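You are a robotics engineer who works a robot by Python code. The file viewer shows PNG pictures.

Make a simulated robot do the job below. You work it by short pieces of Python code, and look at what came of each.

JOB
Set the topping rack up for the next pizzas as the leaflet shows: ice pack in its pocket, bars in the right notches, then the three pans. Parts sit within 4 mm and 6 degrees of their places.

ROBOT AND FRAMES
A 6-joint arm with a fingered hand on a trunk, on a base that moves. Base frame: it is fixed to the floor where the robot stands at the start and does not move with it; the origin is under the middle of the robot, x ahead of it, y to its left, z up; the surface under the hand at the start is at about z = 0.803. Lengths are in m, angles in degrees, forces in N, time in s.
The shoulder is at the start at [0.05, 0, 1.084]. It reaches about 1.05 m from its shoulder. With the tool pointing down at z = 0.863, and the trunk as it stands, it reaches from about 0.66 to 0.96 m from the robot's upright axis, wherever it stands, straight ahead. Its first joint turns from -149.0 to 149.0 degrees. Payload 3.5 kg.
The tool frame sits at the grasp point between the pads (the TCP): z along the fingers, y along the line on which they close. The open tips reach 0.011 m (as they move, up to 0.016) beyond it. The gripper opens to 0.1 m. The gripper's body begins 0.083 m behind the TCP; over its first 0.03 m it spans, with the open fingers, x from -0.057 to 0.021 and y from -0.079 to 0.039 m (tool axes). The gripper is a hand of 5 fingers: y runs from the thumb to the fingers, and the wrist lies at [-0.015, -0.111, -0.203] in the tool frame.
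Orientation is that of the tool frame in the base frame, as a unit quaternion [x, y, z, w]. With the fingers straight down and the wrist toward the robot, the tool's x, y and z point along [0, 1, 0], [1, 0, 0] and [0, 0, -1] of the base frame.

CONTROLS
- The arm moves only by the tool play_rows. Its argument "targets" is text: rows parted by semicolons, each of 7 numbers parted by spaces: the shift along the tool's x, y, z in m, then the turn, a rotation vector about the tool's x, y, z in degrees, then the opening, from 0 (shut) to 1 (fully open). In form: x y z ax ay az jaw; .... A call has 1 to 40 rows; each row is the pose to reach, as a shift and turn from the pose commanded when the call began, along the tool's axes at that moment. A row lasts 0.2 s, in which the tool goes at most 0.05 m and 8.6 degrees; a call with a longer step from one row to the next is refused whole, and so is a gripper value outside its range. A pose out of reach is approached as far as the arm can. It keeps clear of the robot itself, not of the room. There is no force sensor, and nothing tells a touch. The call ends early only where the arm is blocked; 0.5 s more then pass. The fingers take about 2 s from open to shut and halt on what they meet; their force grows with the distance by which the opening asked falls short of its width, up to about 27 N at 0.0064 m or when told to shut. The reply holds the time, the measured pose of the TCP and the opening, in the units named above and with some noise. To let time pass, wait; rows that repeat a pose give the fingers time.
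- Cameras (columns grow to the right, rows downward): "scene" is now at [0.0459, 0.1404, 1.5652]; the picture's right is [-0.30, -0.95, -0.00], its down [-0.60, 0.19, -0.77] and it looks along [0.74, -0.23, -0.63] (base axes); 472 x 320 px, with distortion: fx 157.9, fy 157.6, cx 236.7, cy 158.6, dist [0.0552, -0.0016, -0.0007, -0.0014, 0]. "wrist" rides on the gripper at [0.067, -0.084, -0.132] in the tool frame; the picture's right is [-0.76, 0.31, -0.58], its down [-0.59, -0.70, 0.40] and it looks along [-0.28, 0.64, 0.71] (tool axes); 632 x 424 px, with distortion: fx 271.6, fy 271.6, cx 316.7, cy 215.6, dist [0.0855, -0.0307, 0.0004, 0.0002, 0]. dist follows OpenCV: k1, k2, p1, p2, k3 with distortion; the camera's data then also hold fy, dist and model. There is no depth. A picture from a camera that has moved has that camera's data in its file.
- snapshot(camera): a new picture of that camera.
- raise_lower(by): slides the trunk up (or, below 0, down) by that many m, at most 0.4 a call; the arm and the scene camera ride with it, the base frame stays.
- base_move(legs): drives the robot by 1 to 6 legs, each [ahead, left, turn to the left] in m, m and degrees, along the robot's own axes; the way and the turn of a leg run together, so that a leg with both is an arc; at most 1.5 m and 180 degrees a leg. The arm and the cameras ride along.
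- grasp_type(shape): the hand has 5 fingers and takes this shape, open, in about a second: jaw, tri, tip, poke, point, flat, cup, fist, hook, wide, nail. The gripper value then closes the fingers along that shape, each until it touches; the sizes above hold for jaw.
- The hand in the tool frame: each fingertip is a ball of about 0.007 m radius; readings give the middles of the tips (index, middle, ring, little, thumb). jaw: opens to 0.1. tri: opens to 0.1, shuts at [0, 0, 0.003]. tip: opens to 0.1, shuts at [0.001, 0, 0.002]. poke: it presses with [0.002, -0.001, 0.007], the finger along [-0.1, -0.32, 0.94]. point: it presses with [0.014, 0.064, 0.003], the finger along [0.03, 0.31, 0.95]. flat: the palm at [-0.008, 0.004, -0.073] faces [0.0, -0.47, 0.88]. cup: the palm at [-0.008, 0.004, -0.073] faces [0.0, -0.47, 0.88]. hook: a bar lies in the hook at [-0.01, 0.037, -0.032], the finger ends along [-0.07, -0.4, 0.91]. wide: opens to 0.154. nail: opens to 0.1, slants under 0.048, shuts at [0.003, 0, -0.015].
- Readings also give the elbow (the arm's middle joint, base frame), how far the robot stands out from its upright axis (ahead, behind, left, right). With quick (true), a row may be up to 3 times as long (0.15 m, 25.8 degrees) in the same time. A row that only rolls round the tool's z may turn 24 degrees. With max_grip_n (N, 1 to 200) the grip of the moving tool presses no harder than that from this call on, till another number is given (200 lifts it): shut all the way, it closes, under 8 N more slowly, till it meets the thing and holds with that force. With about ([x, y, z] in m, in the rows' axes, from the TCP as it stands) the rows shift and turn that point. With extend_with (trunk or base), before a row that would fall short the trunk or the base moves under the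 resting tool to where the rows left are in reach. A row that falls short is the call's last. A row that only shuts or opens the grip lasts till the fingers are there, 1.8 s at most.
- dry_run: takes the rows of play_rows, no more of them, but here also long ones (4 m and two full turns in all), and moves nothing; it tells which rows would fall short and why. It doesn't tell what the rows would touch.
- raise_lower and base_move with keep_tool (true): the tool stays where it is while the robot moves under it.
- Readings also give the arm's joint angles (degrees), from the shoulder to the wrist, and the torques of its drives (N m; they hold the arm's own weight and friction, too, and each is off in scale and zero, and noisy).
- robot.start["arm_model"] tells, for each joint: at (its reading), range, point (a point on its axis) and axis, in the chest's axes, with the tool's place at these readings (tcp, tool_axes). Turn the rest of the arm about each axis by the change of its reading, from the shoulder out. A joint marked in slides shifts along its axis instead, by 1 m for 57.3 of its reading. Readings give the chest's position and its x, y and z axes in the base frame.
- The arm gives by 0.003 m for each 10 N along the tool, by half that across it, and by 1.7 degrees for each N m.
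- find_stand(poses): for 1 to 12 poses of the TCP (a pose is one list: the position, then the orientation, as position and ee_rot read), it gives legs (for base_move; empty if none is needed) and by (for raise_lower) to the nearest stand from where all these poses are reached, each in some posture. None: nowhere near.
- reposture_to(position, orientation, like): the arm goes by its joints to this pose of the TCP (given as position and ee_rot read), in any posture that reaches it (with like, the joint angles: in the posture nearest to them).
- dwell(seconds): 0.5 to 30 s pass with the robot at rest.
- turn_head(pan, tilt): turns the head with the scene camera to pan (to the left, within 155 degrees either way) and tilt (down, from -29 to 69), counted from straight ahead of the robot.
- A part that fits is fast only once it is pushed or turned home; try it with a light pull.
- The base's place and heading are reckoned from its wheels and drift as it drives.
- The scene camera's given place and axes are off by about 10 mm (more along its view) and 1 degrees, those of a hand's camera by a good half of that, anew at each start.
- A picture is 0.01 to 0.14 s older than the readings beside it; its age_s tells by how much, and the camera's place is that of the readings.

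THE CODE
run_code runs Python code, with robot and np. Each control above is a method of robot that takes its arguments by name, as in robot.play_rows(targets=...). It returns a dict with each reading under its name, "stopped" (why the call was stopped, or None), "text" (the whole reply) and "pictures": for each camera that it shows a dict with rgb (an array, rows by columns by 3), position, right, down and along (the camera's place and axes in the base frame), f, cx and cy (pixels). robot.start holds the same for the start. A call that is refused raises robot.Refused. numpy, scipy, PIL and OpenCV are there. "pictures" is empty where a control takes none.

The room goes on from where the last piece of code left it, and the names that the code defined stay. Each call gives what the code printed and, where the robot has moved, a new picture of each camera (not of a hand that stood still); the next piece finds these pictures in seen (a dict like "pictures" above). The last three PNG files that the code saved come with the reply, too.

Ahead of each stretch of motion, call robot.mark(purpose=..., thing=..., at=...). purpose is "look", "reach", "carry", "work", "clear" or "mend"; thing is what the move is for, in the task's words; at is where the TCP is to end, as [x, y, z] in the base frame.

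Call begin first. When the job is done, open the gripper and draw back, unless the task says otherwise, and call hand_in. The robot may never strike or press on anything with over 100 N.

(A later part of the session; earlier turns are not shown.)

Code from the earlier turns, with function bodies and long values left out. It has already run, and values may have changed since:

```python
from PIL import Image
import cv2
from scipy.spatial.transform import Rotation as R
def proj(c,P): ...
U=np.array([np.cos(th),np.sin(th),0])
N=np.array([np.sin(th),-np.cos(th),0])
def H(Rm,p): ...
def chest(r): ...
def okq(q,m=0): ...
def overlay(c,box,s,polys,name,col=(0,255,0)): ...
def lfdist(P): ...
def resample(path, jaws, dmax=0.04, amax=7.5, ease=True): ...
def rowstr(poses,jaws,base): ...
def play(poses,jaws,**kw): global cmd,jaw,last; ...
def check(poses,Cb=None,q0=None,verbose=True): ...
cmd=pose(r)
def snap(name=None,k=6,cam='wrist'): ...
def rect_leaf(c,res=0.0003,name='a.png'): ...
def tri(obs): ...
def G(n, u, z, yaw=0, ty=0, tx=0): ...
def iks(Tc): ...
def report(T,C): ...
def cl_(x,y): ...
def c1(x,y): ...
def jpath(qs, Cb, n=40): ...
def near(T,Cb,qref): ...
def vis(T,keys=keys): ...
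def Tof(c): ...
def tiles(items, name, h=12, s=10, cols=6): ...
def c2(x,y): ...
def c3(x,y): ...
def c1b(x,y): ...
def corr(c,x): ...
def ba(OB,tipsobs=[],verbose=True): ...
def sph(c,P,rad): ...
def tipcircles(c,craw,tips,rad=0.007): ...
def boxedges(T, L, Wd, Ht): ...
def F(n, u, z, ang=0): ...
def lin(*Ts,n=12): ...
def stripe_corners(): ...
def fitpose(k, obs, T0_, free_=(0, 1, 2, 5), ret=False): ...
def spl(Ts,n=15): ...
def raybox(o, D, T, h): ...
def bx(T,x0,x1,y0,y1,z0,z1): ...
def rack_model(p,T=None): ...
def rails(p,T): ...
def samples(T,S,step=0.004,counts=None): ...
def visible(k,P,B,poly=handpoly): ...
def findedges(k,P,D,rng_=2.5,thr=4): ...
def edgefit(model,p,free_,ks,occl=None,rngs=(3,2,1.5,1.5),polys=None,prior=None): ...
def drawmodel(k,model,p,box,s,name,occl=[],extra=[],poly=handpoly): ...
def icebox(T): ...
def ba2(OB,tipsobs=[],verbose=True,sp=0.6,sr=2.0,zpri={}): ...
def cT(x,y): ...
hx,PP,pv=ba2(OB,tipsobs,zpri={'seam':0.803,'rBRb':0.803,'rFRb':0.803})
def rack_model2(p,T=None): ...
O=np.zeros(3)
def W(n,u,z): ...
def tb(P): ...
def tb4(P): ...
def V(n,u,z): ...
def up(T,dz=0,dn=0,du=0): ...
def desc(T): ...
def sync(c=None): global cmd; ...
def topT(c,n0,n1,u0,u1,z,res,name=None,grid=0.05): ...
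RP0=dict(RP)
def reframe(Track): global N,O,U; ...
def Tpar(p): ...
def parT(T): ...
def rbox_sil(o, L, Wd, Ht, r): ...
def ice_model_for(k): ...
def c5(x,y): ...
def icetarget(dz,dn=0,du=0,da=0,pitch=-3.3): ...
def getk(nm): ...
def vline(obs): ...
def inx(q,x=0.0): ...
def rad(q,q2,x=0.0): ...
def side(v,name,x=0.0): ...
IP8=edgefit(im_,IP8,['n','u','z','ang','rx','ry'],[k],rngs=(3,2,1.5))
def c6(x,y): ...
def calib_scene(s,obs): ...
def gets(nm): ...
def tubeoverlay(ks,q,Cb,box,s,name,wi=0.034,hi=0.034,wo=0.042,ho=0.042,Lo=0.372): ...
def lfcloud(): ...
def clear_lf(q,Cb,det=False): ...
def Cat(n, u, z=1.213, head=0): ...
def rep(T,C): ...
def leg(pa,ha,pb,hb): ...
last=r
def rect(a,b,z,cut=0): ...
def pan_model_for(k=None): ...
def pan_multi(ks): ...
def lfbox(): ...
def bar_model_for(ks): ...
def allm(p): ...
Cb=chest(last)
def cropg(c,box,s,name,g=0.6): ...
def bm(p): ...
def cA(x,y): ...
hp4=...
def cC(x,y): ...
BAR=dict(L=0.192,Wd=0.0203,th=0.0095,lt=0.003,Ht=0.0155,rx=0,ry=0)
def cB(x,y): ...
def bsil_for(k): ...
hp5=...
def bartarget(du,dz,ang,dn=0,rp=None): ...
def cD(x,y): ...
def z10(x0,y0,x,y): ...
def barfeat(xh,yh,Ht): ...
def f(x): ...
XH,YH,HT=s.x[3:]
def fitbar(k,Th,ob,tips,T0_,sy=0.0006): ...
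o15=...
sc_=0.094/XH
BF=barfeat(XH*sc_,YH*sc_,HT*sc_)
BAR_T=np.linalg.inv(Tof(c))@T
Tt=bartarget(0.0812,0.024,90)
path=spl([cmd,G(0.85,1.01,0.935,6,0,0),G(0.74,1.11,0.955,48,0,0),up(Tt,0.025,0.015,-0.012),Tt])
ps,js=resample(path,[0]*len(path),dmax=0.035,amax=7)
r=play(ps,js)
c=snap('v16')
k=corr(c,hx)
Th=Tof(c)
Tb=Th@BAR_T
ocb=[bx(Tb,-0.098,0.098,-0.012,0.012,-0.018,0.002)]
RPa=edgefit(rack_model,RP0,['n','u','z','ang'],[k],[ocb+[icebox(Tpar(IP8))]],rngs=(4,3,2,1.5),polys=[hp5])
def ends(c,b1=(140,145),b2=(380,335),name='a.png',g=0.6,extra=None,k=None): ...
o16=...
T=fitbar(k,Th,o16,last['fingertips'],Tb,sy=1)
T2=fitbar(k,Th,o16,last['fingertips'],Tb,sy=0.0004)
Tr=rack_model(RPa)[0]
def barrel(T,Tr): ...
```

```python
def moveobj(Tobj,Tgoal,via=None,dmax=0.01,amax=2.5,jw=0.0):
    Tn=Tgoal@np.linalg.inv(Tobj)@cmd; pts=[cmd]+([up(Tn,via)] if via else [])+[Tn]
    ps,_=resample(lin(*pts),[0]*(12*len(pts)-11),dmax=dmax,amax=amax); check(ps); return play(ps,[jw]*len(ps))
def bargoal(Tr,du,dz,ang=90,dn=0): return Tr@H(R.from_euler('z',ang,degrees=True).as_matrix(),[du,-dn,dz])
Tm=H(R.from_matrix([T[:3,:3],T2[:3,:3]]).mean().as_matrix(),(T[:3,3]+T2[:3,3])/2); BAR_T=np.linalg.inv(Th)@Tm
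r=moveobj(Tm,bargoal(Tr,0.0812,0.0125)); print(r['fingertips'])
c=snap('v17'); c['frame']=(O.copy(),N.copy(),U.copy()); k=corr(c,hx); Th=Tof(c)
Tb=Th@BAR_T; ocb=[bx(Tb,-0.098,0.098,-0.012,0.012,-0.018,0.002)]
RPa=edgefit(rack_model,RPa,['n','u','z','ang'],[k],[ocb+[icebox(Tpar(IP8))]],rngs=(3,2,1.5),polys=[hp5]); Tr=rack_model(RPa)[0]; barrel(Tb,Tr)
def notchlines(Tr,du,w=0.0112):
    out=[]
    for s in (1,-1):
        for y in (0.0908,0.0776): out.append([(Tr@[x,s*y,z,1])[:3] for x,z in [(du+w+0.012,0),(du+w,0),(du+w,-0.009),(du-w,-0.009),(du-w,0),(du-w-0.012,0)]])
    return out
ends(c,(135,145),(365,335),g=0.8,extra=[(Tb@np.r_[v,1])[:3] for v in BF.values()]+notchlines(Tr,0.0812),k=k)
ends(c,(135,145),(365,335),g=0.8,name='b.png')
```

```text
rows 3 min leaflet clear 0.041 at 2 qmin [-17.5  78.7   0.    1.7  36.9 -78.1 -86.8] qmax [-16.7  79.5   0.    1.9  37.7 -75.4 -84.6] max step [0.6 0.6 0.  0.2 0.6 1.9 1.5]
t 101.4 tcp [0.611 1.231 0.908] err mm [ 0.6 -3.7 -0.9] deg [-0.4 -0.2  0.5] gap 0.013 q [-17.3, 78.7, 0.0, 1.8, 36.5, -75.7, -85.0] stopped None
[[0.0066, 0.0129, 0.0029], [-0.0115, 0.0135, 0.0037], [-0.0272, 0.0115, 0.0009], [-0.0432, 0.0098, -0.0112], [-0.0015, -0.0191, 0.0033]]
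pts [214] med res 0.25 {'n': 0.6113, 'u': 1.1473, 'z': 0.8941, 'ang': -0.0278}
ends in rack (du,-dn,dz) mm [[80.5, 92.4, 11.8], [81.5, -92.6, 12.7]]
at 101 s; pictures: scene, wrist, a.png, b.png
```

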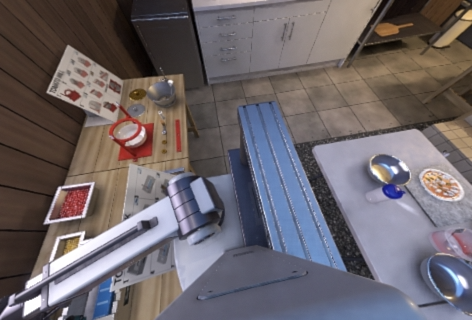

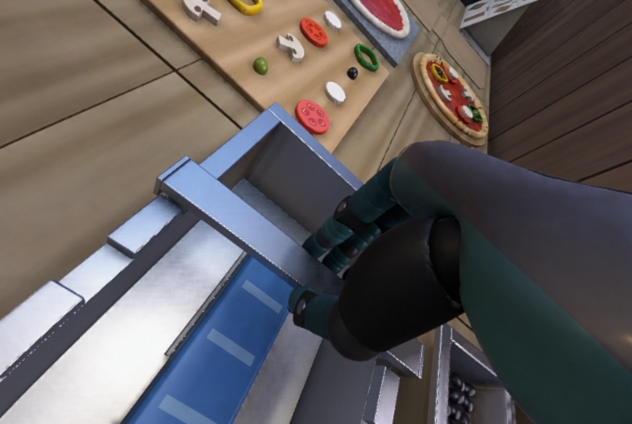

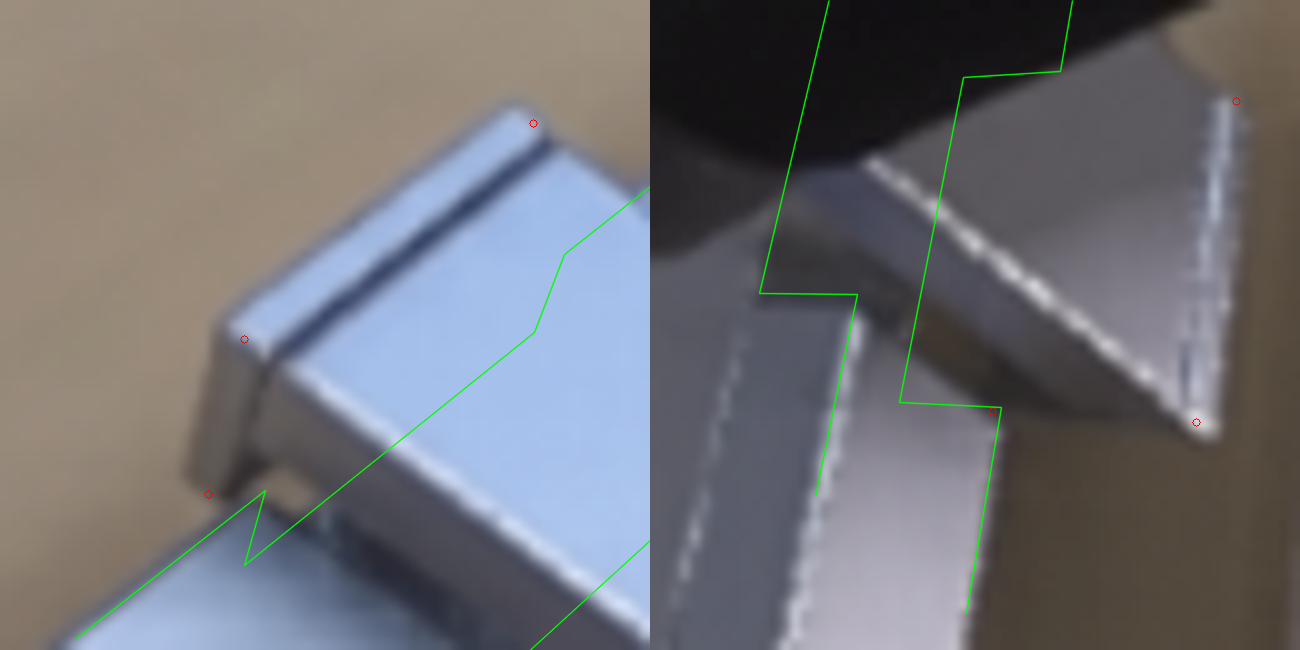

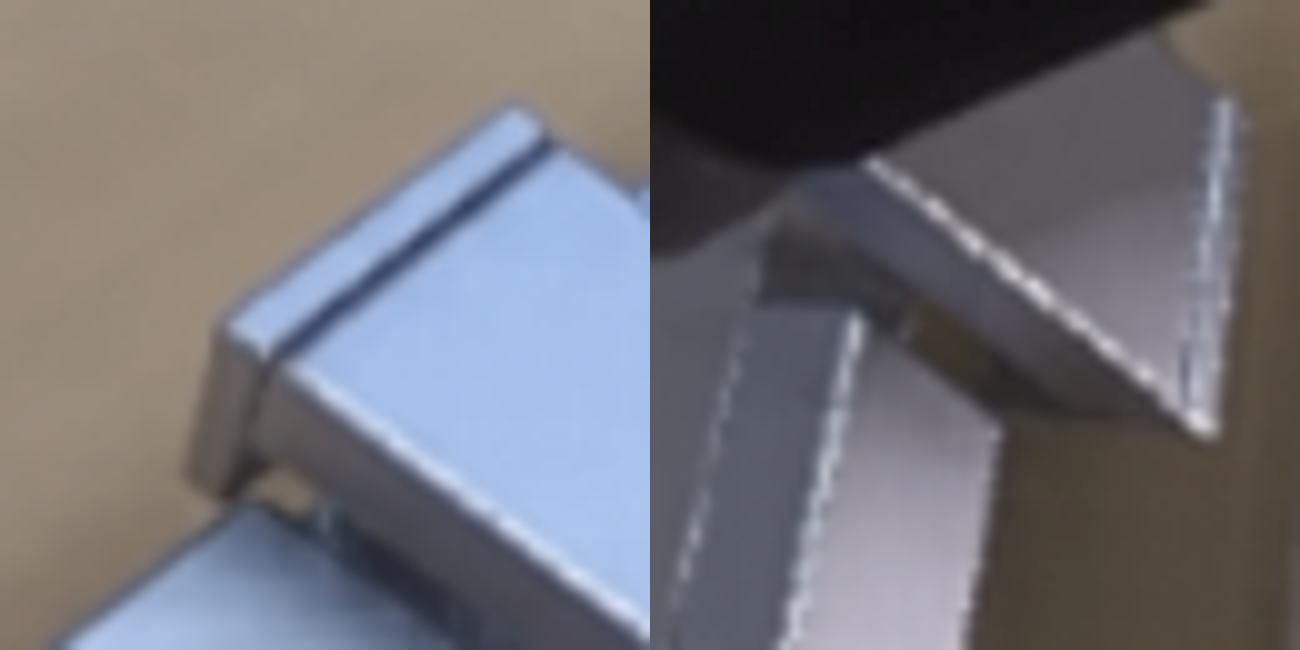

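```python
r=moveobj(Tb,bargoal(Tr,0.0808,-0.0005),dmax=0.004); print(r['fingertips'],r['joint torques'])
c=snap('v18'); c['frame']=(O.copy(),N.copy(),U.copy()); k=corr(c,hx); Th=Tof(c)
Tb=Th@BAR_T; ocb=[bx(Tb,-0.098,0.098,-0.012,0.012,-0.018,0.002)]
RPa=edgefit(rack_model,RPa,['n','u','z','ang'],[k],[ocb+[icebox(Tpar(IP8))]],rngs=(3,2,1.5),polys=[hp5]); Tr=rack_model(RPa)[0]; barrel(Tb,Tr)
ends(c,(135,145),(365,335),g=0.8,extra=[(Tb@np.r_[v,1])[:3] for v in BF.values()],k=k)
```

```text
rows 5 min leaflet clear 0.033 at 4 qmin [-17.5  77.3   0.    1.6  36.9 -75.2 -85. ] qmax [-17.5  78.5   0.    1.8  37.2 -74.3 -84.6] max step [0.  0.4 0.  0.  0.1 0.3 0.1]
t 102.6 tcp [0.611 1.232 0.896] err mm [ 0.3 -2.  -0.4] deg [-0.3 -0.1  0.2] gap 0.013 q [-17.2, 77.3, 0.0, 1.9, 36.9, -74.7, -85.3] stopped None
[[0.0066, 0.0129, 0.0029], [-0.0115, 0.0135, 0.0037], [-0.0272, 0.0115, 0.0009], [-0.0432, 0.0098, -0.0112], [-0.0004, -0.0193, 0.0031]] [-1.01, 13.6, -0.69, -8.58, 0.64, -0.08, 0.14]
pts [217] med res 0.23 {'n': 0.6101, 'u': 1.1478, 'z': 0.8937, 'ang': -0.0427}
ends in rack (du,-dn,dz) mm [[80.6, 92.9, 0.8], [80.0, -92.1, 0.3]]
at 103 s; pictures: scene, wrist, a.png
```

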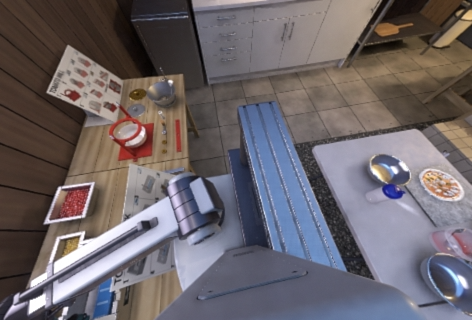

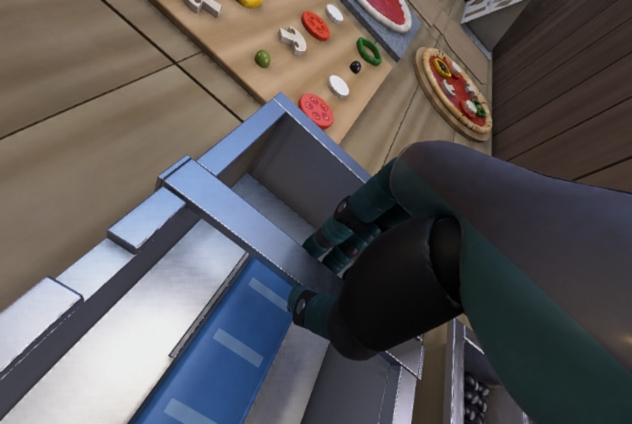

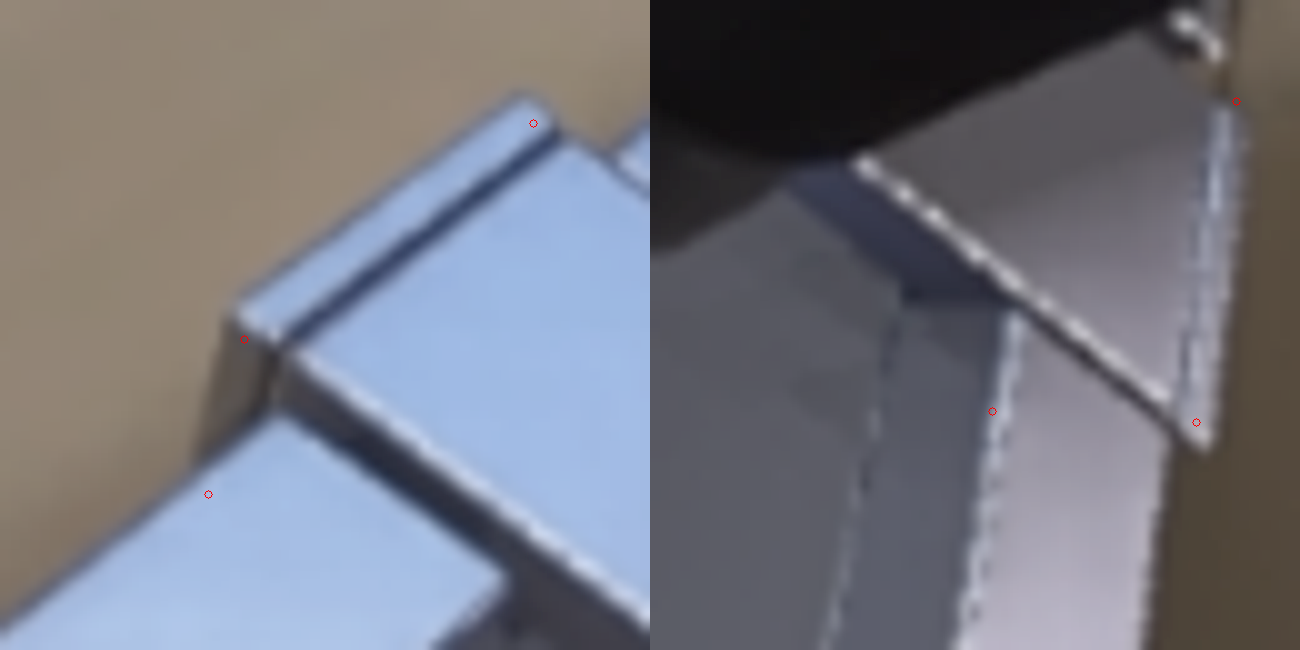

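```python
HS=np.array([[0.006,0.03,0,.009],[-0.028,0.03,0,.009],[-0.043,0.03,-0.015,.009],[0,-0.03,0.003,.01],[0,-0.045,-0.048,.014],[0.005,0.043,-0.032,.011],[-0.011,0.05,-0.032,.012],[-0.028,0.047,-0.032,.011],[-0.045,0.04,-0.04,.011],[0.003,0.02,-0.075,.022],[-0.037,0.02,-0.075,.022],[-0.015,-0.03,-0.1,.04],[-0.015,-0.06,-0.135,.032],[-0.015,-0.085,-0.17,.032],[0.067,-0.084,-0.132,.028],[0.035,-0.075,-0.14,.025]])
BAR1=dict(BAR,n=0.3945,u=0.6657,z=0.816,ang=92.0)
Tg1=G(0.3935,0.6657,0.8148,92,3,0.3)
A=cmd.copy()
Ts=[A,up(A,0.035,0.003),G(0.655,1.14,0.975,92,4,0),G(0.66,0.95,0.985,92,4,0),G(0.60,0.76,0.985,92,4,0),G(0.51,0.655,0.965,92,3,0),G(0.425,0.64,0.91,92,3,0),up(Tg1,0.04,0.002,-0.012)]
path=spl(Ts); ps,js=resample(path,[0.42]*len(path),dmax=0.042); qs=check(ps)
for A_,q in zip(ps,qs): print(tb(A_[:3,3]),q.round(0),clear_lf(q,Cb,True))
print(clear_lf(near(Tg1,Cb,qs[-1]),Cb,True))
P,e=tri([(getk('v1'),211,315.5),(gets('s1'),*(290+112/5-0.5,105+402/5-0.5))]); print('post top',tb(P),e)
```

```text
bad [0.518 0.662 0.968] [  48.3   85.6    0.     5.4   22.9 -115.5 -135.1] 0.0
  bad [0.486 0.642 0.954] [  52.    84.1    0.     5.2   20.7 -115.4 -139.5] 0.0
rows 22 min leaflet clear 0.031 at 21 qmin [ -17.5   72.8    0.     1.6   15.1 -115.5 -150.6] qmax [ 59.3  87.3   0.    5.4  37.2 -76.3 -82.6] max step [4.5 4.  0.  0.8 2.2 4.1 4.6]
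[0.612 1.235 0.919] [-18.  80.   0.   2.  37. -76. -83.] [0.047 0.058 0.108 0.085]
[0.623 1.218 0.951] [-15.  83.   0.   2.  37. -80. -83.] [0.068 0.078 0.13  0.098]
[0.639 1.184 0.966] [-11.  85.   0.   2.  37. -84. -85.] [0.077 0.088 0.148 0.117]
[0.653 1.147 0.974] [ -6.  86.   0.   2.  37. -87. -87.] [0.083 0.093 0.163 0.132]
[0.662 1.107 0.978] [ -2.  86.   0.   3.  37. -90. -90.] [0.086 0.096 0.171 0.142]
[0.666 1.067 0.981] [  2.  87.   0.   3.  37. -93. -93.] [0.087 0.097 0.176 0.147]
[0.667 1.026 0.983] [  7.  87.   0.   3.  36. -96. -97.] [0.088 0.098 0.178 0.148]
[0.665 0.985 0.985] [  11.   87.    0.    4.   36.  -99. -100.] [0.089 0.099 0.178 0.147]
[0.659 0.945 0.985] [  15.   87.    0.    4.   35. -101. -104.] [0.089 0.099 0.175 0.142]
[0.652 0.905 0.985] [  20.   87.    0.    4.   34. -104. -107.] [0.088 0.098 0.17  0.135]
[0.644 0.865 0.985] [  24.   87.    0.    4.   33. -106. -111.] [0.088 0.098 0.166 0.127]
[0.633 0.826 0.985] [  28.   87.    0.    5.   31. -108. -114.] [0.087 0.098 0.159 0.117]
[0.617 0.789 0.985] [  32.   87.    0.    5.   30. -110. -118.] [0.087 0.097 0.15  0.105]
[0.596 0.754 0.985] [  36.   87.    0.    5.   28. -112. -122.] [0.087 0.096 0.139 0.096]
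[0.571 0.722 0.982] [  40.   87.    0.    5.   27. -114. -126.] [0.085 0.094 0.13  0.095]
[0.545 0.692 0.977] [  44.   86.    0.    5.   25. -115. -130.] [0.081 0.09  0.126 0.079]
[0.518 0.662 0.968] [  48.   86.    0.    5.   23. -115. -135.] [0.076 0.084 0.127 0.062]
[0.486 0.642 0.954] [  52.   84.    0.    5.   21. -115. -140.] [0.07  0.078 0.124 0.056]
[0.451 0.637 0.933] [  55.   82.    0.    4.   19. -114. -144.] [0.065 0.073 0.115 0.051]
[0.422 0.641 0.906] [  58.   79.    0.    4.   17. -112. -147.] [0.062 0.069 0.103 0.041]
[0.402 0.649 0.871] [  59.   75.    0.    3.   16. -108. -150.] [0.06  0.065 0.09  0.033]
[0.396 0.654 0.855] [  59.   73.    0.    3.   15. -107. -151.] [0.058 0.062 0.086 0.03 ]
[0.051 0.046 0.071 0.032]
post top [0.591 0.519 0.992] [array([ 0.3, -3.8]), array([0.7, 0.4])]
at 103 s; pictures: none, as the robot has not moved
```

```python
Ts=[A,up(A,0.035,0.003),G(0.66,1.14,0.975,92,4,2),G(0.668,0.95,0.98,92,4,5),G(0.605,0.76,0.975,92,4,6),G(0.51,0.655,0.955,92,3,6),G(0.425,0.64,0.905,92,3,4),up(Tg1,0.04,0.002,-0.012)]
path=spl(Ts); ps,js=resample(path,[0.42]*len(path),dmax=0.042); qs=check(ps)
robot.mark(purpose='clear',thing='rear bar',at=up(A,0.035)[:3,3].tolist())
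r=play([A,up(A,0.012),up(A,0.03,0.002)],[0.42]*3)
c=snap('v19'); c['frame']=(O.copy(),N.copy(),U.copy()); k=corr(c,hx)
drawmodel(k,rack_model,RPa,(0,0,480,424),2.8,'b.png',[bx(bargoal(Tr,0.0808,0),-0.098,0.098,-0.012,0.012,-0.018,0.002)],poly=hp4,extra=boxedges(bargoal(Tr,0.0808,0),0.191,0.0204,0.0)[:1])
robot.mark(purpose='reach',thing='front bar',at=Tg1[:3,3].tolist())
path=spl([cmd]+Ts[2:]); ps,js=resample(path,[0.42]*len(path),dmax=0.042); qs=check(ps)
r=play(ps,js); print(r['fingertips'])
c=snap('v20'); c['frame']=(O.copy(),N.copy(),U.copy()); k=corr(c,hx); Th=Tof(c)
overlay(k,(0,0,480,424),2.8,boxedges(Tpar(BAR1),0.191,0.0204,0.0155)+tipcircles(k,c,r['fingertips']),'a.png');
```

```text
rows 22 min leaflet clear 0.031 at 21 qmin [ -17.5   72.8    0.     1.6   15.1 -110.8 -150.6] qmax [ 59.3  87.6   0.    4.8  36.8 -76.3 -82.2] max step [4.2 4.2 0.  0.7 1.7 4.2 4.5]
t 104.9 tcp [0.613 1.232 0.926] err mm [ 0.2 -2.4 -0.2] deg [-0.3 -0.1  0.2] gap 0.0414 q [-17.3, 80.7, 0.0, 1.7, 36.3, -77.4, -83.2] stopped None
rows 21 min leaflet clear 0.031 at 20 qmin [ -15.4   72.8    0.     1.8   15.1 -110.8 -150.5] qmax [ 59.3  87.6   0.    4.8  36.3 -79.4 -83.4] max step [4.2 4.3 0.  0.7 1.7 4.1 4.6]
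t 110.2 tcp [0.399 0.647 0.857] err mm [ 3.3 -7.1  2.4] deg [-0.3  0.1  0.3] gap 0.0414 q [58.8, 73.3, 0.0, 3.2, 14.9, -106.8, -150.3] stopped None
[[0.0059, 0.0282, 0.0036], [-0.0111, 0.0282, 0.004], [-0.0284, 0.0294, 0.0], [-0.0432, 0.0307, -0.0121], [0.0002, -0.0291, 0.0031]]
at 110 s; pictures: scene, wrist, b.png, a.png
```

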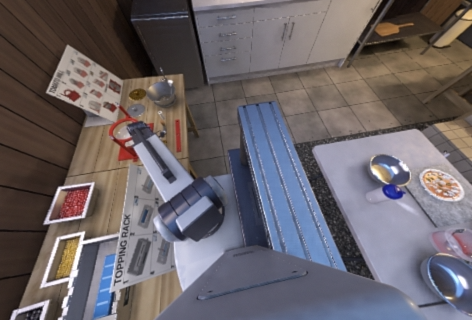

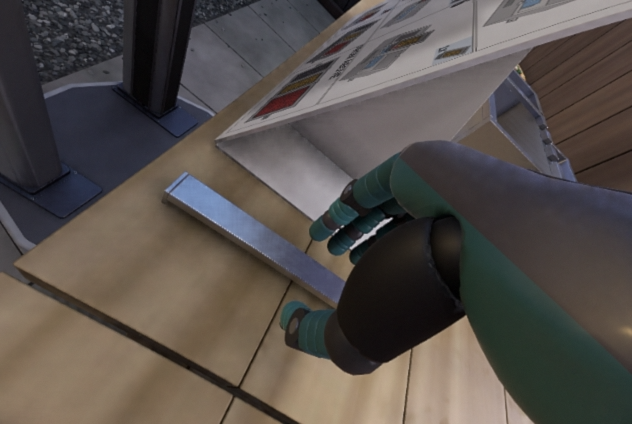

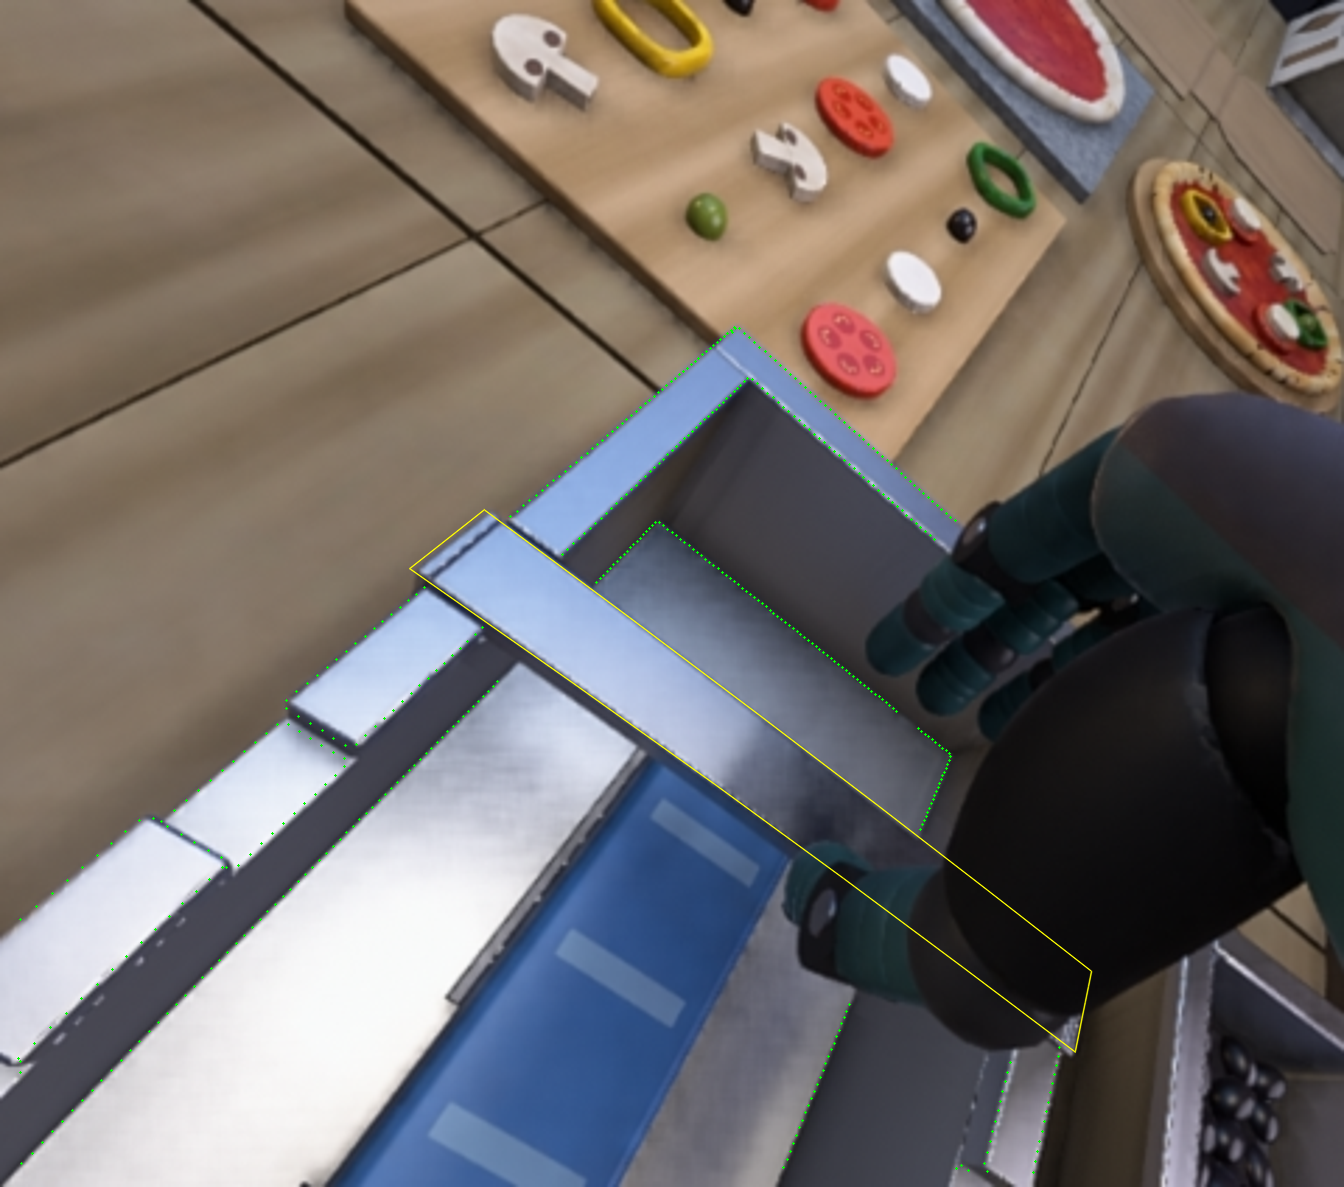

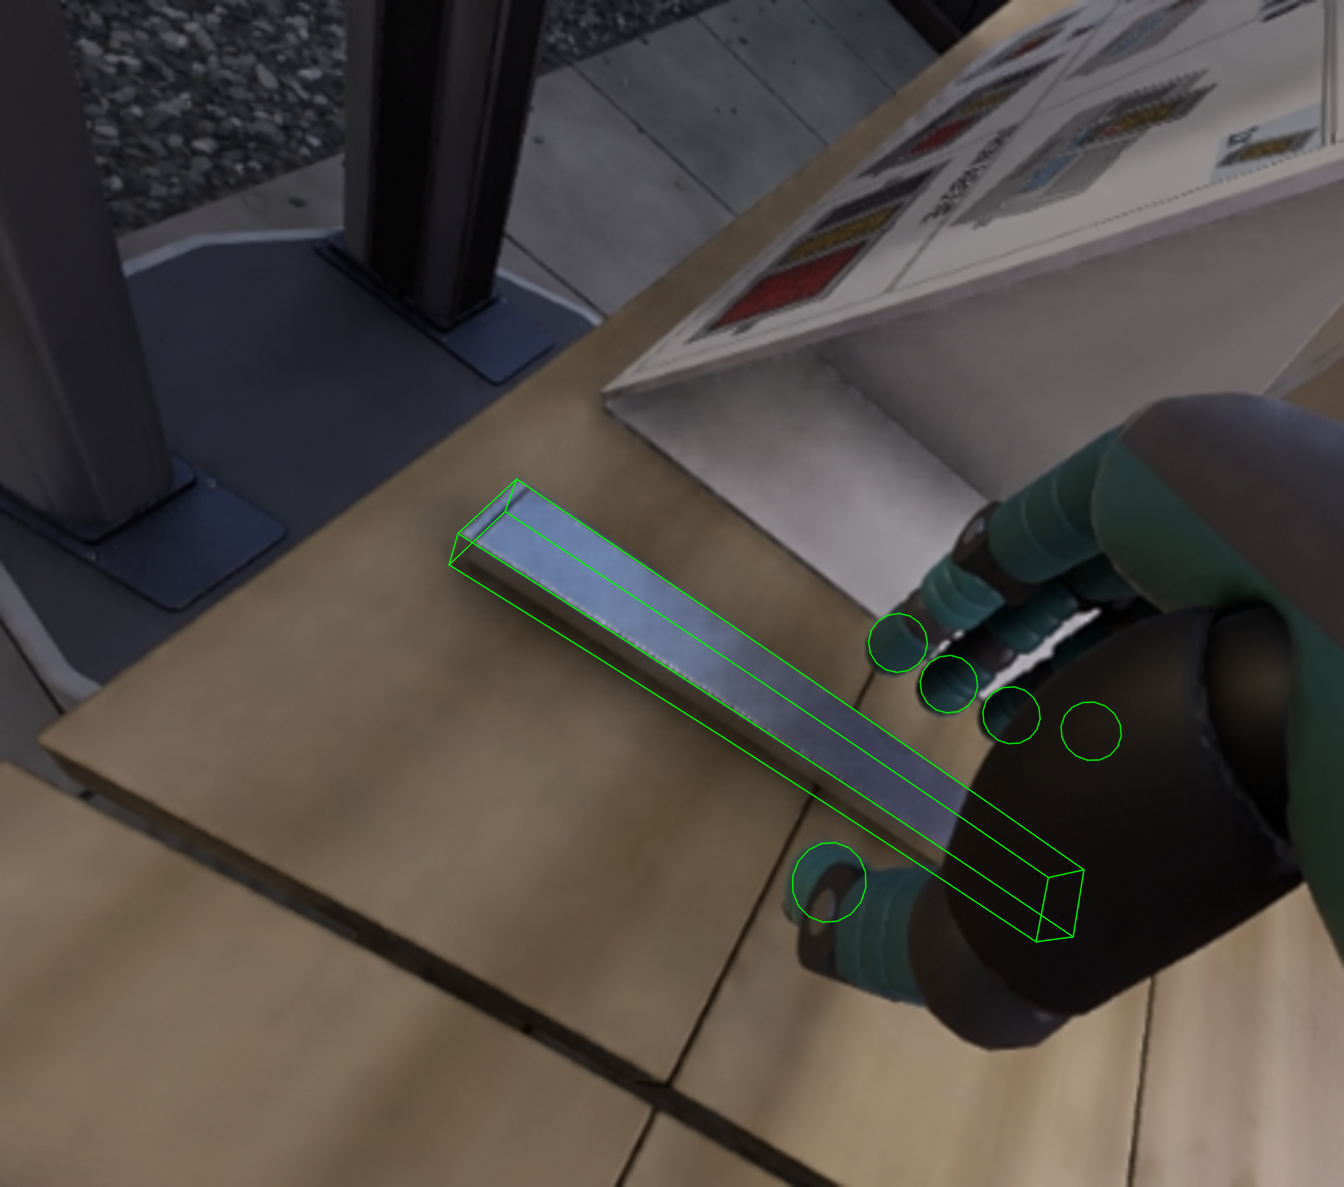

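```python
sync(c)
Tg1=G(0.3945,0.6665,0.8148,91,3,0.3)
path=spl([cmd,up(Tg1,0.02,0,-0.002),Tg1]); ps,js=resample(path,[0.42]*len(path),dmax=0.014); check(ps)
r=play(ps,js); print(r['joint torques'])
c=snap('v21'); c['frame']=(O.copy(),N.copy(),U.copy()); k=corr(c,hx); Th=Tof(c); tw=[tb4((Th@np.r_[t,1])[:3]) for t in r['fingertips']]; print(tb4(Th[:3,3]),tw)
overlay(k,(130,130,450,390),4.2,boxedges(Tpar(BAR1),0.191,0.0204,0.0155)+tipcircles(k,c,r['fingertips']),'b.png')
if max(tw[0][2],tw[1][2],tw[4][2])<0.8128:
    r=play([cmd.copy()],[0.0],max_grip_n=8); print(r['fingertips'])
    c=snap('v22'); k=corr(c,hx); overlay(k,(130,130,450,390),4.2,boxedges(Tpar(BAR1),0.191,0.0204,0.0155),'a.png')
```

```text
sync mm [ 3.2 -7.5  2. ] deg 0.37
rows 5 min leaflet clear 0.027 at 2 qmin [  58.5   68.3    0.     2.7   15.1 -106.2 -150.2] qmax [  58.8   72.7    0.     3.    15.7 -101.7 -149.8] max step [0.2 1.3 0.  0.3 0.4 1.4 0.3]
t 111.6 tcp [0.394 0.669 0.815] err mm [-0.4  2.4  0.2] deg [0.2 0.  0.3] gap 0.0414 q [58.4, 68.1, 0.0, 2.9, 15.7, -101.8, -150.4] stopped None
[-1.07, 12.63, -0.58, -12.6, 0.13, -0.87, 0.08]
[0.3943 0.6684 0.8131] [array([0.3876, 0.6965, 0.8098]), array([0.4046, 0.6968, 0.8085]), array([0.422 , 0.6984, 0.8116]), array([0.4374, 0.7001, 0.8229]), array([0.3946, 0.6393, 0.81  ])]
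t 113.1 tcp [0.394 0.669 0.815] err mm [-0.4  2.5  0.3] deg [0.2 0.  0.3] gap 0.0187 q [58.4, 68.2, 0.0, 2.9, 15.8, -101.8, -150.4] stopped None
[[0.0062, 0.0147, 0.0031], [-0.0117, 0.0147, 0.0036], [-0.0273, 0.0131, -0.0006], [-0.0427, 0.0104, -0.0107], [0.0001, -0.0201, 0.0034]]
at 113 s; pictures: scene, wrist, b.png, a.png
```

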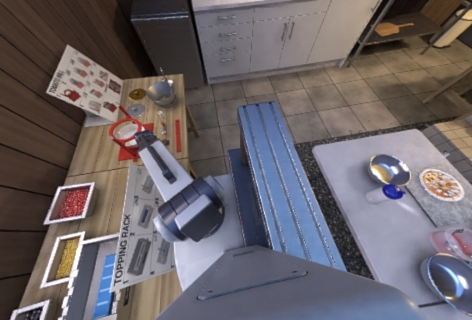

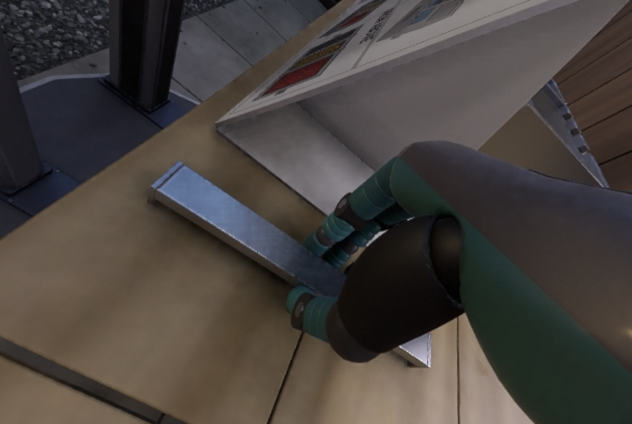

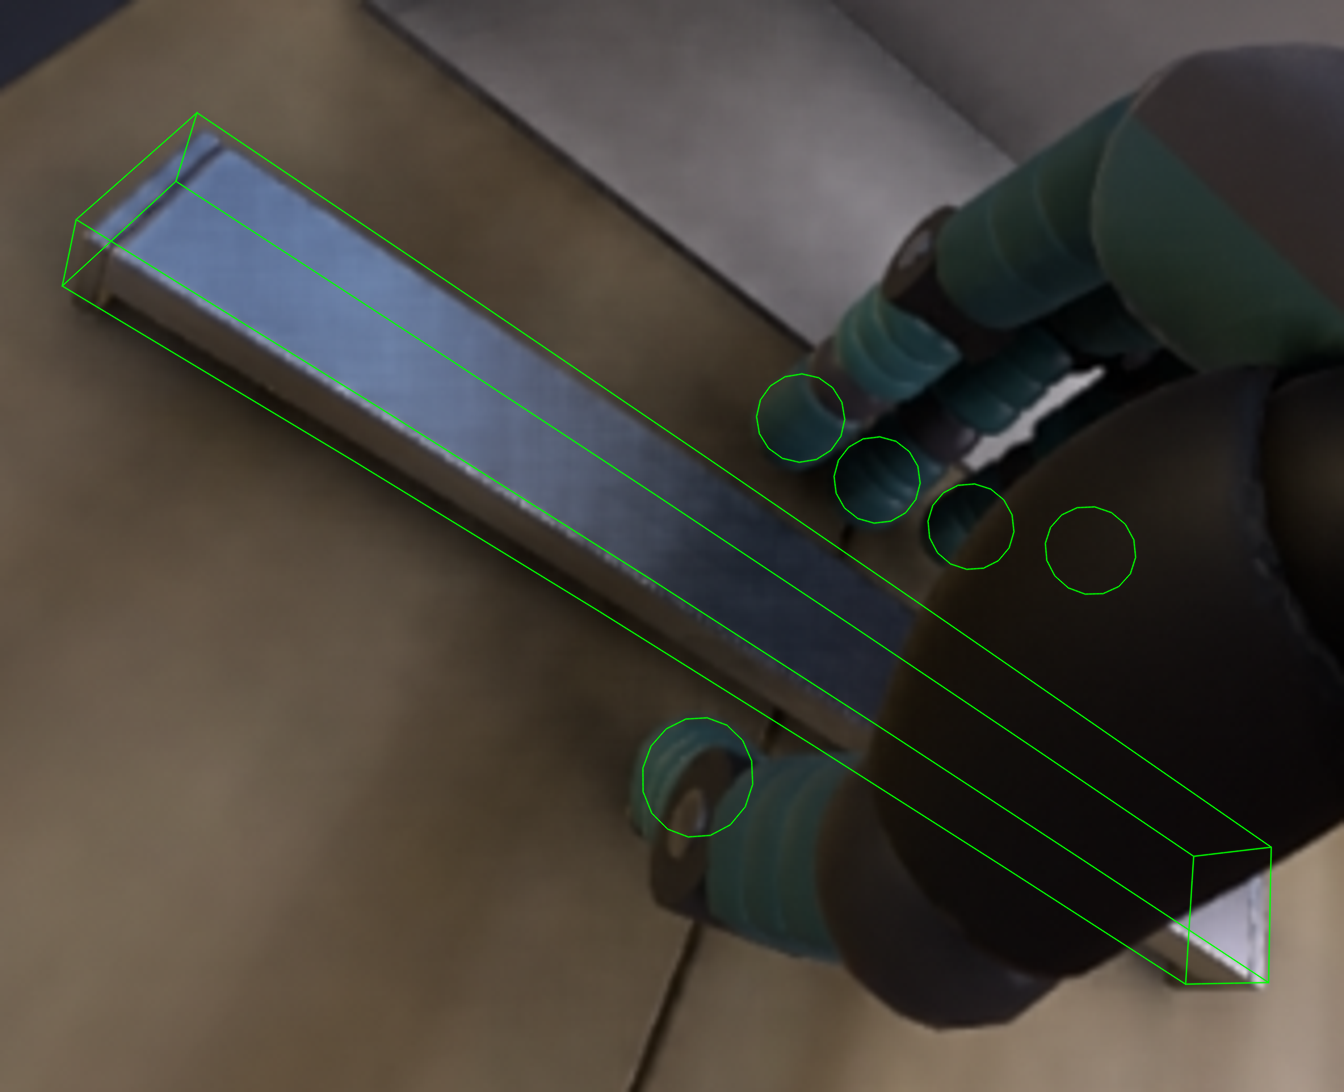

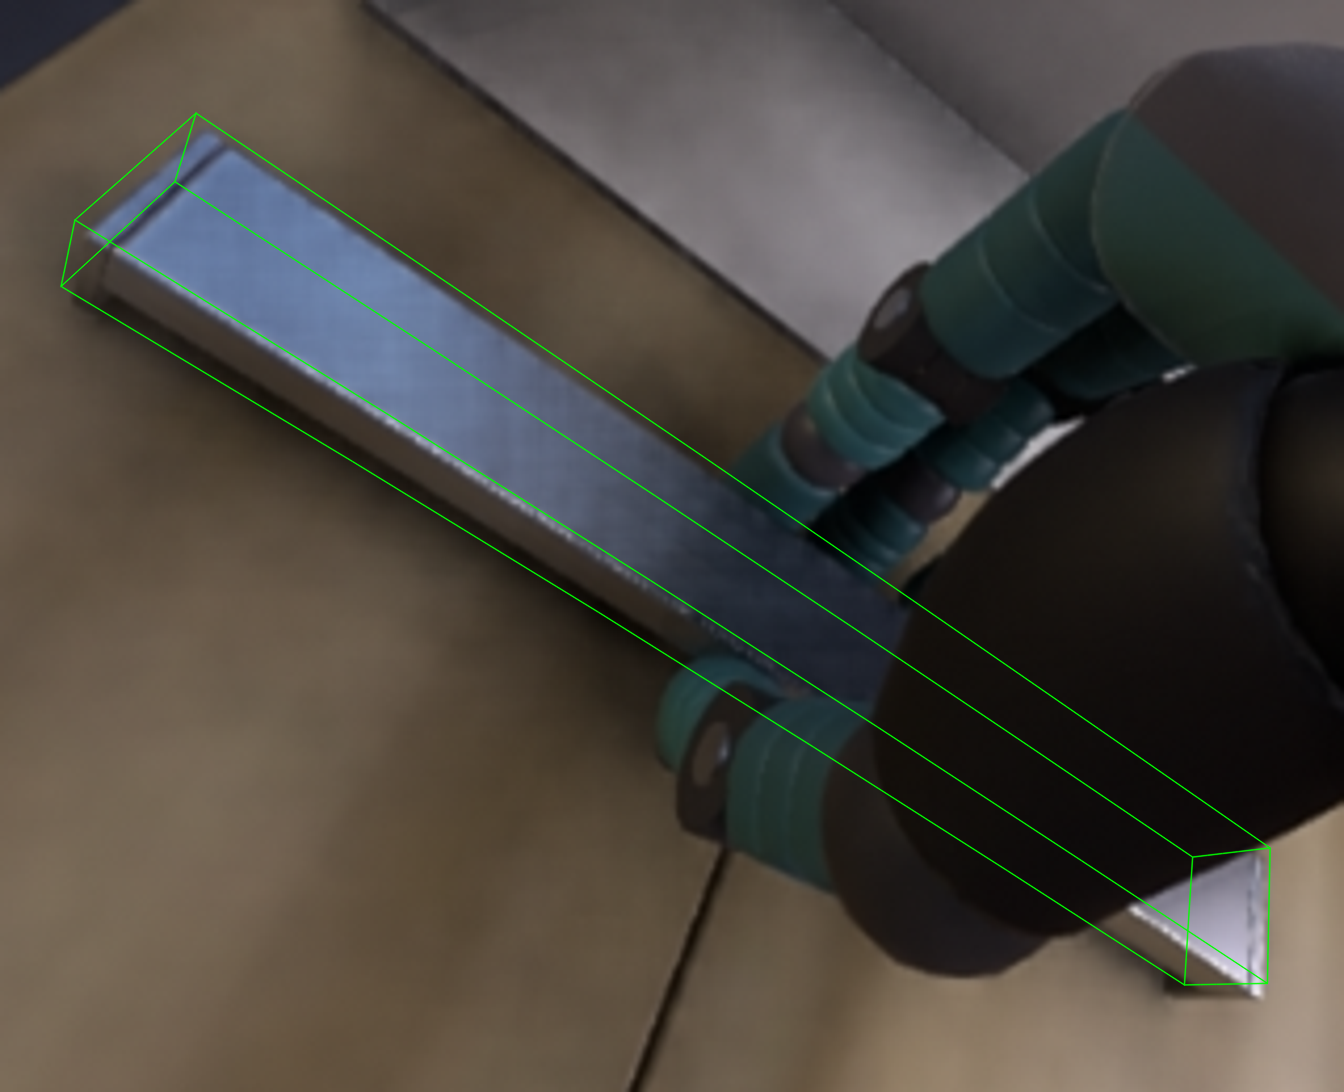

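```python
BAR_T=np.linalg.inv(Tof(c))@F(0.3945,0.6655,0.8145,92.5)
HS0=HS.copy(); HS=np.vstack([HS0,[[x,0,0.005,0.014] for x in np.linspace(-0.09,0.09,9)]])
Tt=bargoal(Tr,-0.0268,0.024)@np.linalg.inv(BAR_T); print(rep(bargoal(Tr,-0.0268,0)@np.linalg.inv(BAR_T),Cb))
A=cmd.copy()
Ts=[A,up(A,0.025,0,-0.003),G(0.425,0.645,0.90,92,3,3),G(0.52,0.655,0.945,92,3,5),G(0.615,0.76,0.965,91,4,5),G(0.655,0.95,0.965,90,4,3),up(Tt,0.03,0.012,-0.035),Tt]
path=spl(Ts); ps,js=resample(path,[0]*len(path),dmax=0.036); ps=[up(A,0.006)]+ps; qs=check(ps)
robot.mark(purpose='carry',thing='front bar',at=up(Tt,-0.024)[:3,3].tolist())
if all(okq(q) for q in qs) and min(clear_lf(q,Cb) for q in qs)>0.018:
    r=play(ps,[0]*len(ps)); print(r['fingertips'])
    c=snap('v23'); c['frame']=(O.copy(),N.copy(),U.copy()); k=corr(c,hx); Th=Tof(c)
    Tb=Th@BAR_T; ocb=[bx(Tb,-0.1,0.1,-0.016,0.016,-0.018,0.002),bx(bargoal(Tr,0.0808,0),-0.098,0.098,-0.014,0.014,-0.018,0.002),icebox(Tpar(IP8))]
    RPa=edgefit(rack_model,RPa,['n','u','z','ang'],[k],[ocb],rngs=(5,4,3,2,1.5),polys=[hp5]); Tr=rack_model(RPa)[0]
    drawmodel(k,rack_model,RPa,(0,0,480,424),2.8,'b.png',ocb,poly=hp5); ends(c,g=0.8)
```

```text
0.030(s0,p-78)
  bad [0.614 1.114 0.928] [ -3.   79.9   0.   -0.1  37.5 -81.8 -91.2] 0.0
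  bad [0.61  1.124 0.916] [ -4.3  78.4   0.   -0.1  37.7 -79.9 -91. ] 0.0
rows 23 min leaflet clear 0.026 at 2 qmin [-4.300e+00  6.890e+01  0.000e+00 -1.000e-01  1.560e+01 -1.103e+02
 -1.500e+02] qmax [ 58.7  86.1   0.    5.4  37.7 -79.9 -91. ] max step [3.5 3.9 0.  0.8 1.5 3.9 4. ]
at 113 s; pictures: none, as the robot has not moved
```

```python
print(robot.dry_run(targets=rowstr(ps+[up(Tt,-0.024)],[0]*(len(ps)+1),cmd))['text'])
HSb=HS; HS=HS0
tasks={'n3':bargoal(Tr,-0.0268,0.01)@np.linalg.inv(BAR_T),'blk+':G(0.825,1.216,0.85,92,-6,4),'yel+':G(0.767,0.998,0.85,90,-6,4),'red0':G(0.814,0.76,0.85,-2,-6,4),'red180':G(0.814,0.76,0.85,178,-6,4),'red+':G(0.814,0.76,0.85,88,-6,4),
'Pblk':G(0.612,1.282,0.883,180,-6,4),'Pblk hi':G(0.612,1.282,0.955,180,-6,4),'Pyel':G(0.612,1.174,0.883,180,-6,4),'Pyel hi':G(0.612,1.174,0.955,180,-6,4),'Pred+':G(0.612,1.039,0.883,90,-6,4),'Pred-':G(0.612,1.039,0.883,-90,-6,4),'Pred180':G(0.612,1.039,0.883,180,-6,4),'Pred180hi':G(0.612,1.039,0.955,180,-6,4)}
stands=[(0.116,0.981),(0.095,0.98),(0.095,0.94),(0.07,0.92),(0.05,0.88)]
print('%-9s'%'',*['%-17s'%str(s) for s in stands])
for nm,T in tasks.items(): print('%-9s'%nm,*['%-17s'%rep(T,Cat(*s)) for s in stands])
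HS=HSb
```

```text
would fall short: row 22, 23 (row 22: joint 3 at its end (1 is at the shoulder); short by 0.024 m and 0.0 degrees; another posture of the arm reaches the last pose; with extend_with the robot looks for a place from which the rows are in reach)
fingertips at the last pose, as now bent (base frame): [[1.285, 0.191, 0.89], [1.296, 0.178, 0.888], [1.304, 0.163, 0.891], [1.311, 0.149, 0.902], [1.261, 0.167, 0.89]]
          (0.116, 0.981)    (0.095, 0.98)     (0.095, 0.94)     (0.07, 0.92)      (0.05, 0.88)     
n3          X(s-0,p-79)     0.034(s1,p-79)    0.034(s1,p-77)    0.032(s3,p-76)    0.034(s4,p-74)   
blk+      0.035(s12,p-69)   0.032(s13,p-69)   0.032(s13,p-68)   0.030(s15,p-68)   0.033(s17,p-67)  
yel+      0.029(s8,p-77)    0.026(s9,p-77)    0.027(s9,p-75)    0.024(s10,p-75)   0.023(s11,p-73)  
red0      0.020(s7,p-43)    0.018(s8,p-43)    0.019(s8,p-42)    0.018(s9,p-43)    0.019(s9,p-43)   
red180    0.042(s18,p-112)    X(s19,p-112)    0.040(s18,p-112)    X(s20,p-113)      X(s20,p-113)   
red+      0.031(s14,p-88)   0.030(s15,p-88)   0.029(s14,p-86)   0.030(s15,p-85)   0.031(s16,p-83)  
Pblk      0.040(s8,p-106)   0.038(s10,p-106)  0.039(s11,p-105)  0.042(s12,p-106)  0.041(s15,p-105) 
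Pblk hi   0.078(s8,p-112)   0.077(s9,p-112)   0.077(s10,p-111)  0.078(s12,p-111)  0.081(s14,p-111) 
Pyel      0.037(s6,p-108)   0.035(s7,p-108)   0.035(s8,p-108)   0.037(s10,p-108)  0.041(s12,p-108) 
Pyel hi     X(s5,p-115)       X(s7,p-115)     0.076(s7,p-114)   0.076(s9,p-114)   0.078(s11,p-113) 
Pred+       X(s-1,p-75)       X(s-0,p-75)       X(s-0,p-73)     0.021(s1,p-72)    0.022(s2,p-70)   
Pred-     0.024(s1,p-93)    0.023(s2,p-93)    0.022(s3,p-95)    0.026(s4,p-96)    0.029(s6,p-98)   
Pred180     X(s4,p-110)       X(s6,p-110)       X(s6,p-110)     0.034(s7,p-110)   0.036(s9,p-110)  
Pred180hi   X(s4,p-117)       X(s5,p-118)       X(s5,p-117)       X(s7,p-117)       X(s8,p-116)
at 113 s; pictures: scene, wrist
```

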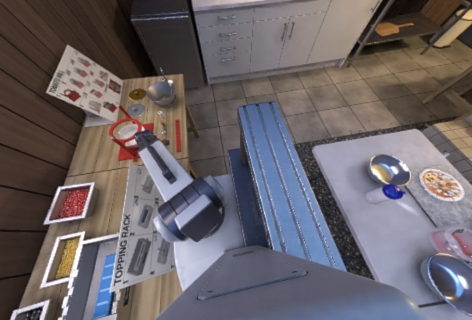

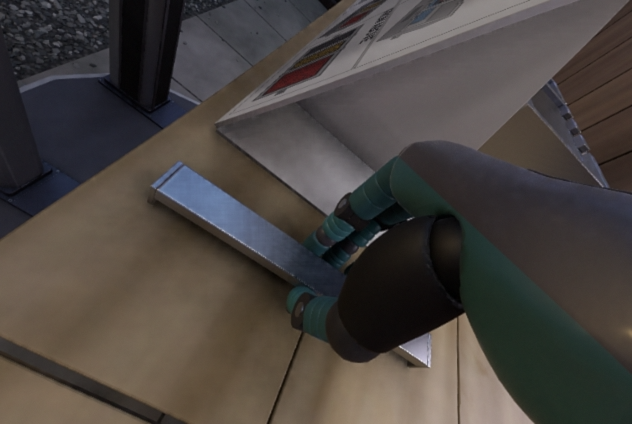

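```python
A=cmd.copy()
Ts=[A,up(A,0.025,0,-0.003),G(0.425,0.645,0.90,92,3,3),G(0.52,0.655,0.945,92,3,5),G(0.61,0.76,0.965,91,4,5),G(0.638,0.95,0.965,90,4,3),G(0.635,1.06,0.955,90,3,1)]
path=spl(Ts); ps,js=resample(path,[0]*len(path),dmax=0.036); ps=[up(A,0.006)]+ps; qs=check(ps)
assert all(okq(q) for q in qs) and min(clear_lf(q,Cb) for q in qs)>0.018
r=play(ps,[0]*len(ps)); print(r['fingertips'])
Cb=chest(last); hd=np.arctan2(Cb[1,0],Cb[0,0]); lg=leg(Cb[:3,3],hd,W(0.07,0.92,0),hd); print(lg)
r=robot.base_move(legs=[lg],keep_tool=True); last=r; Cb=chest(r); print(r['stopped'],tb(Cb[:3,3]),r['joint angles'],r['finger_gap'])
c=snap('v23'); sync(c); k=corr(c,hx); Th=Tof(c)
Tb=Th@BAR_T; ocb=[bx(Tb,-0.1,0.1,-0.018,0.018,-0.018,0.002),bx(bargoal(Tr,0.0808,0),-0.098,0.098,-0.014,0.014,-0.018,0.002),icebox(Tpar(IP8))]
RPa=edgefit(rack_model,RPa,['n','u','z','ang'],[k],[ocb],rngs=(6,5,4,3,2,1.5),polys=[hp5])
drawmodel(k,rack_model,RPa,(0,0,480,424),2.8,'b.png',ocb,poly=hp5); ends(c,g=0.8)
```

```text
rows 21 min leaflet clear 0.026 at 2 qmin [   2.9   68.9    0.     1.1   15.6 -110.3 -150. ] qmax [ 58.7  86.1   0.    5.2  35.8 -89.1 -94.5] max step [3.6 3.8 0.  0.8 1.5 2.7 4. ]
t 117.8 tcp [0.633 1.063 0.955] err mm [-2.3  2.7 -0. ] deg [-0.3 -0.2  0.2] gap 0.0138 q [2.5, 83.7, 0.0, 1.0, 35.5, -89.0, -94.3] stopped None
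[[0.0062, 0.0147, 0.0031], [-0.011, 0.0128, 0.0041], [-0.0268, 0.0127, 0.0003], [-0.043, 0.0096, -0.0112], [-0.0016, -0.0186, 0.0031]]
[-0.0441, -0.0605, 0.0]
None [0.072 0.922 1.213] [-4.1, 84.2, 0.0, 3.6, 36.1, -85.6, -88.7] 0.0138
sync mm [-1.6  5.2 -1. ] deg 0.3
pts [344] med res 0.24 {'n': 0.6109, 'u': 1.1487, 'z': 0.8929, 'ang': -0.0185}
at 120 s; pictures: scene, wrist, b.png, a.png
```

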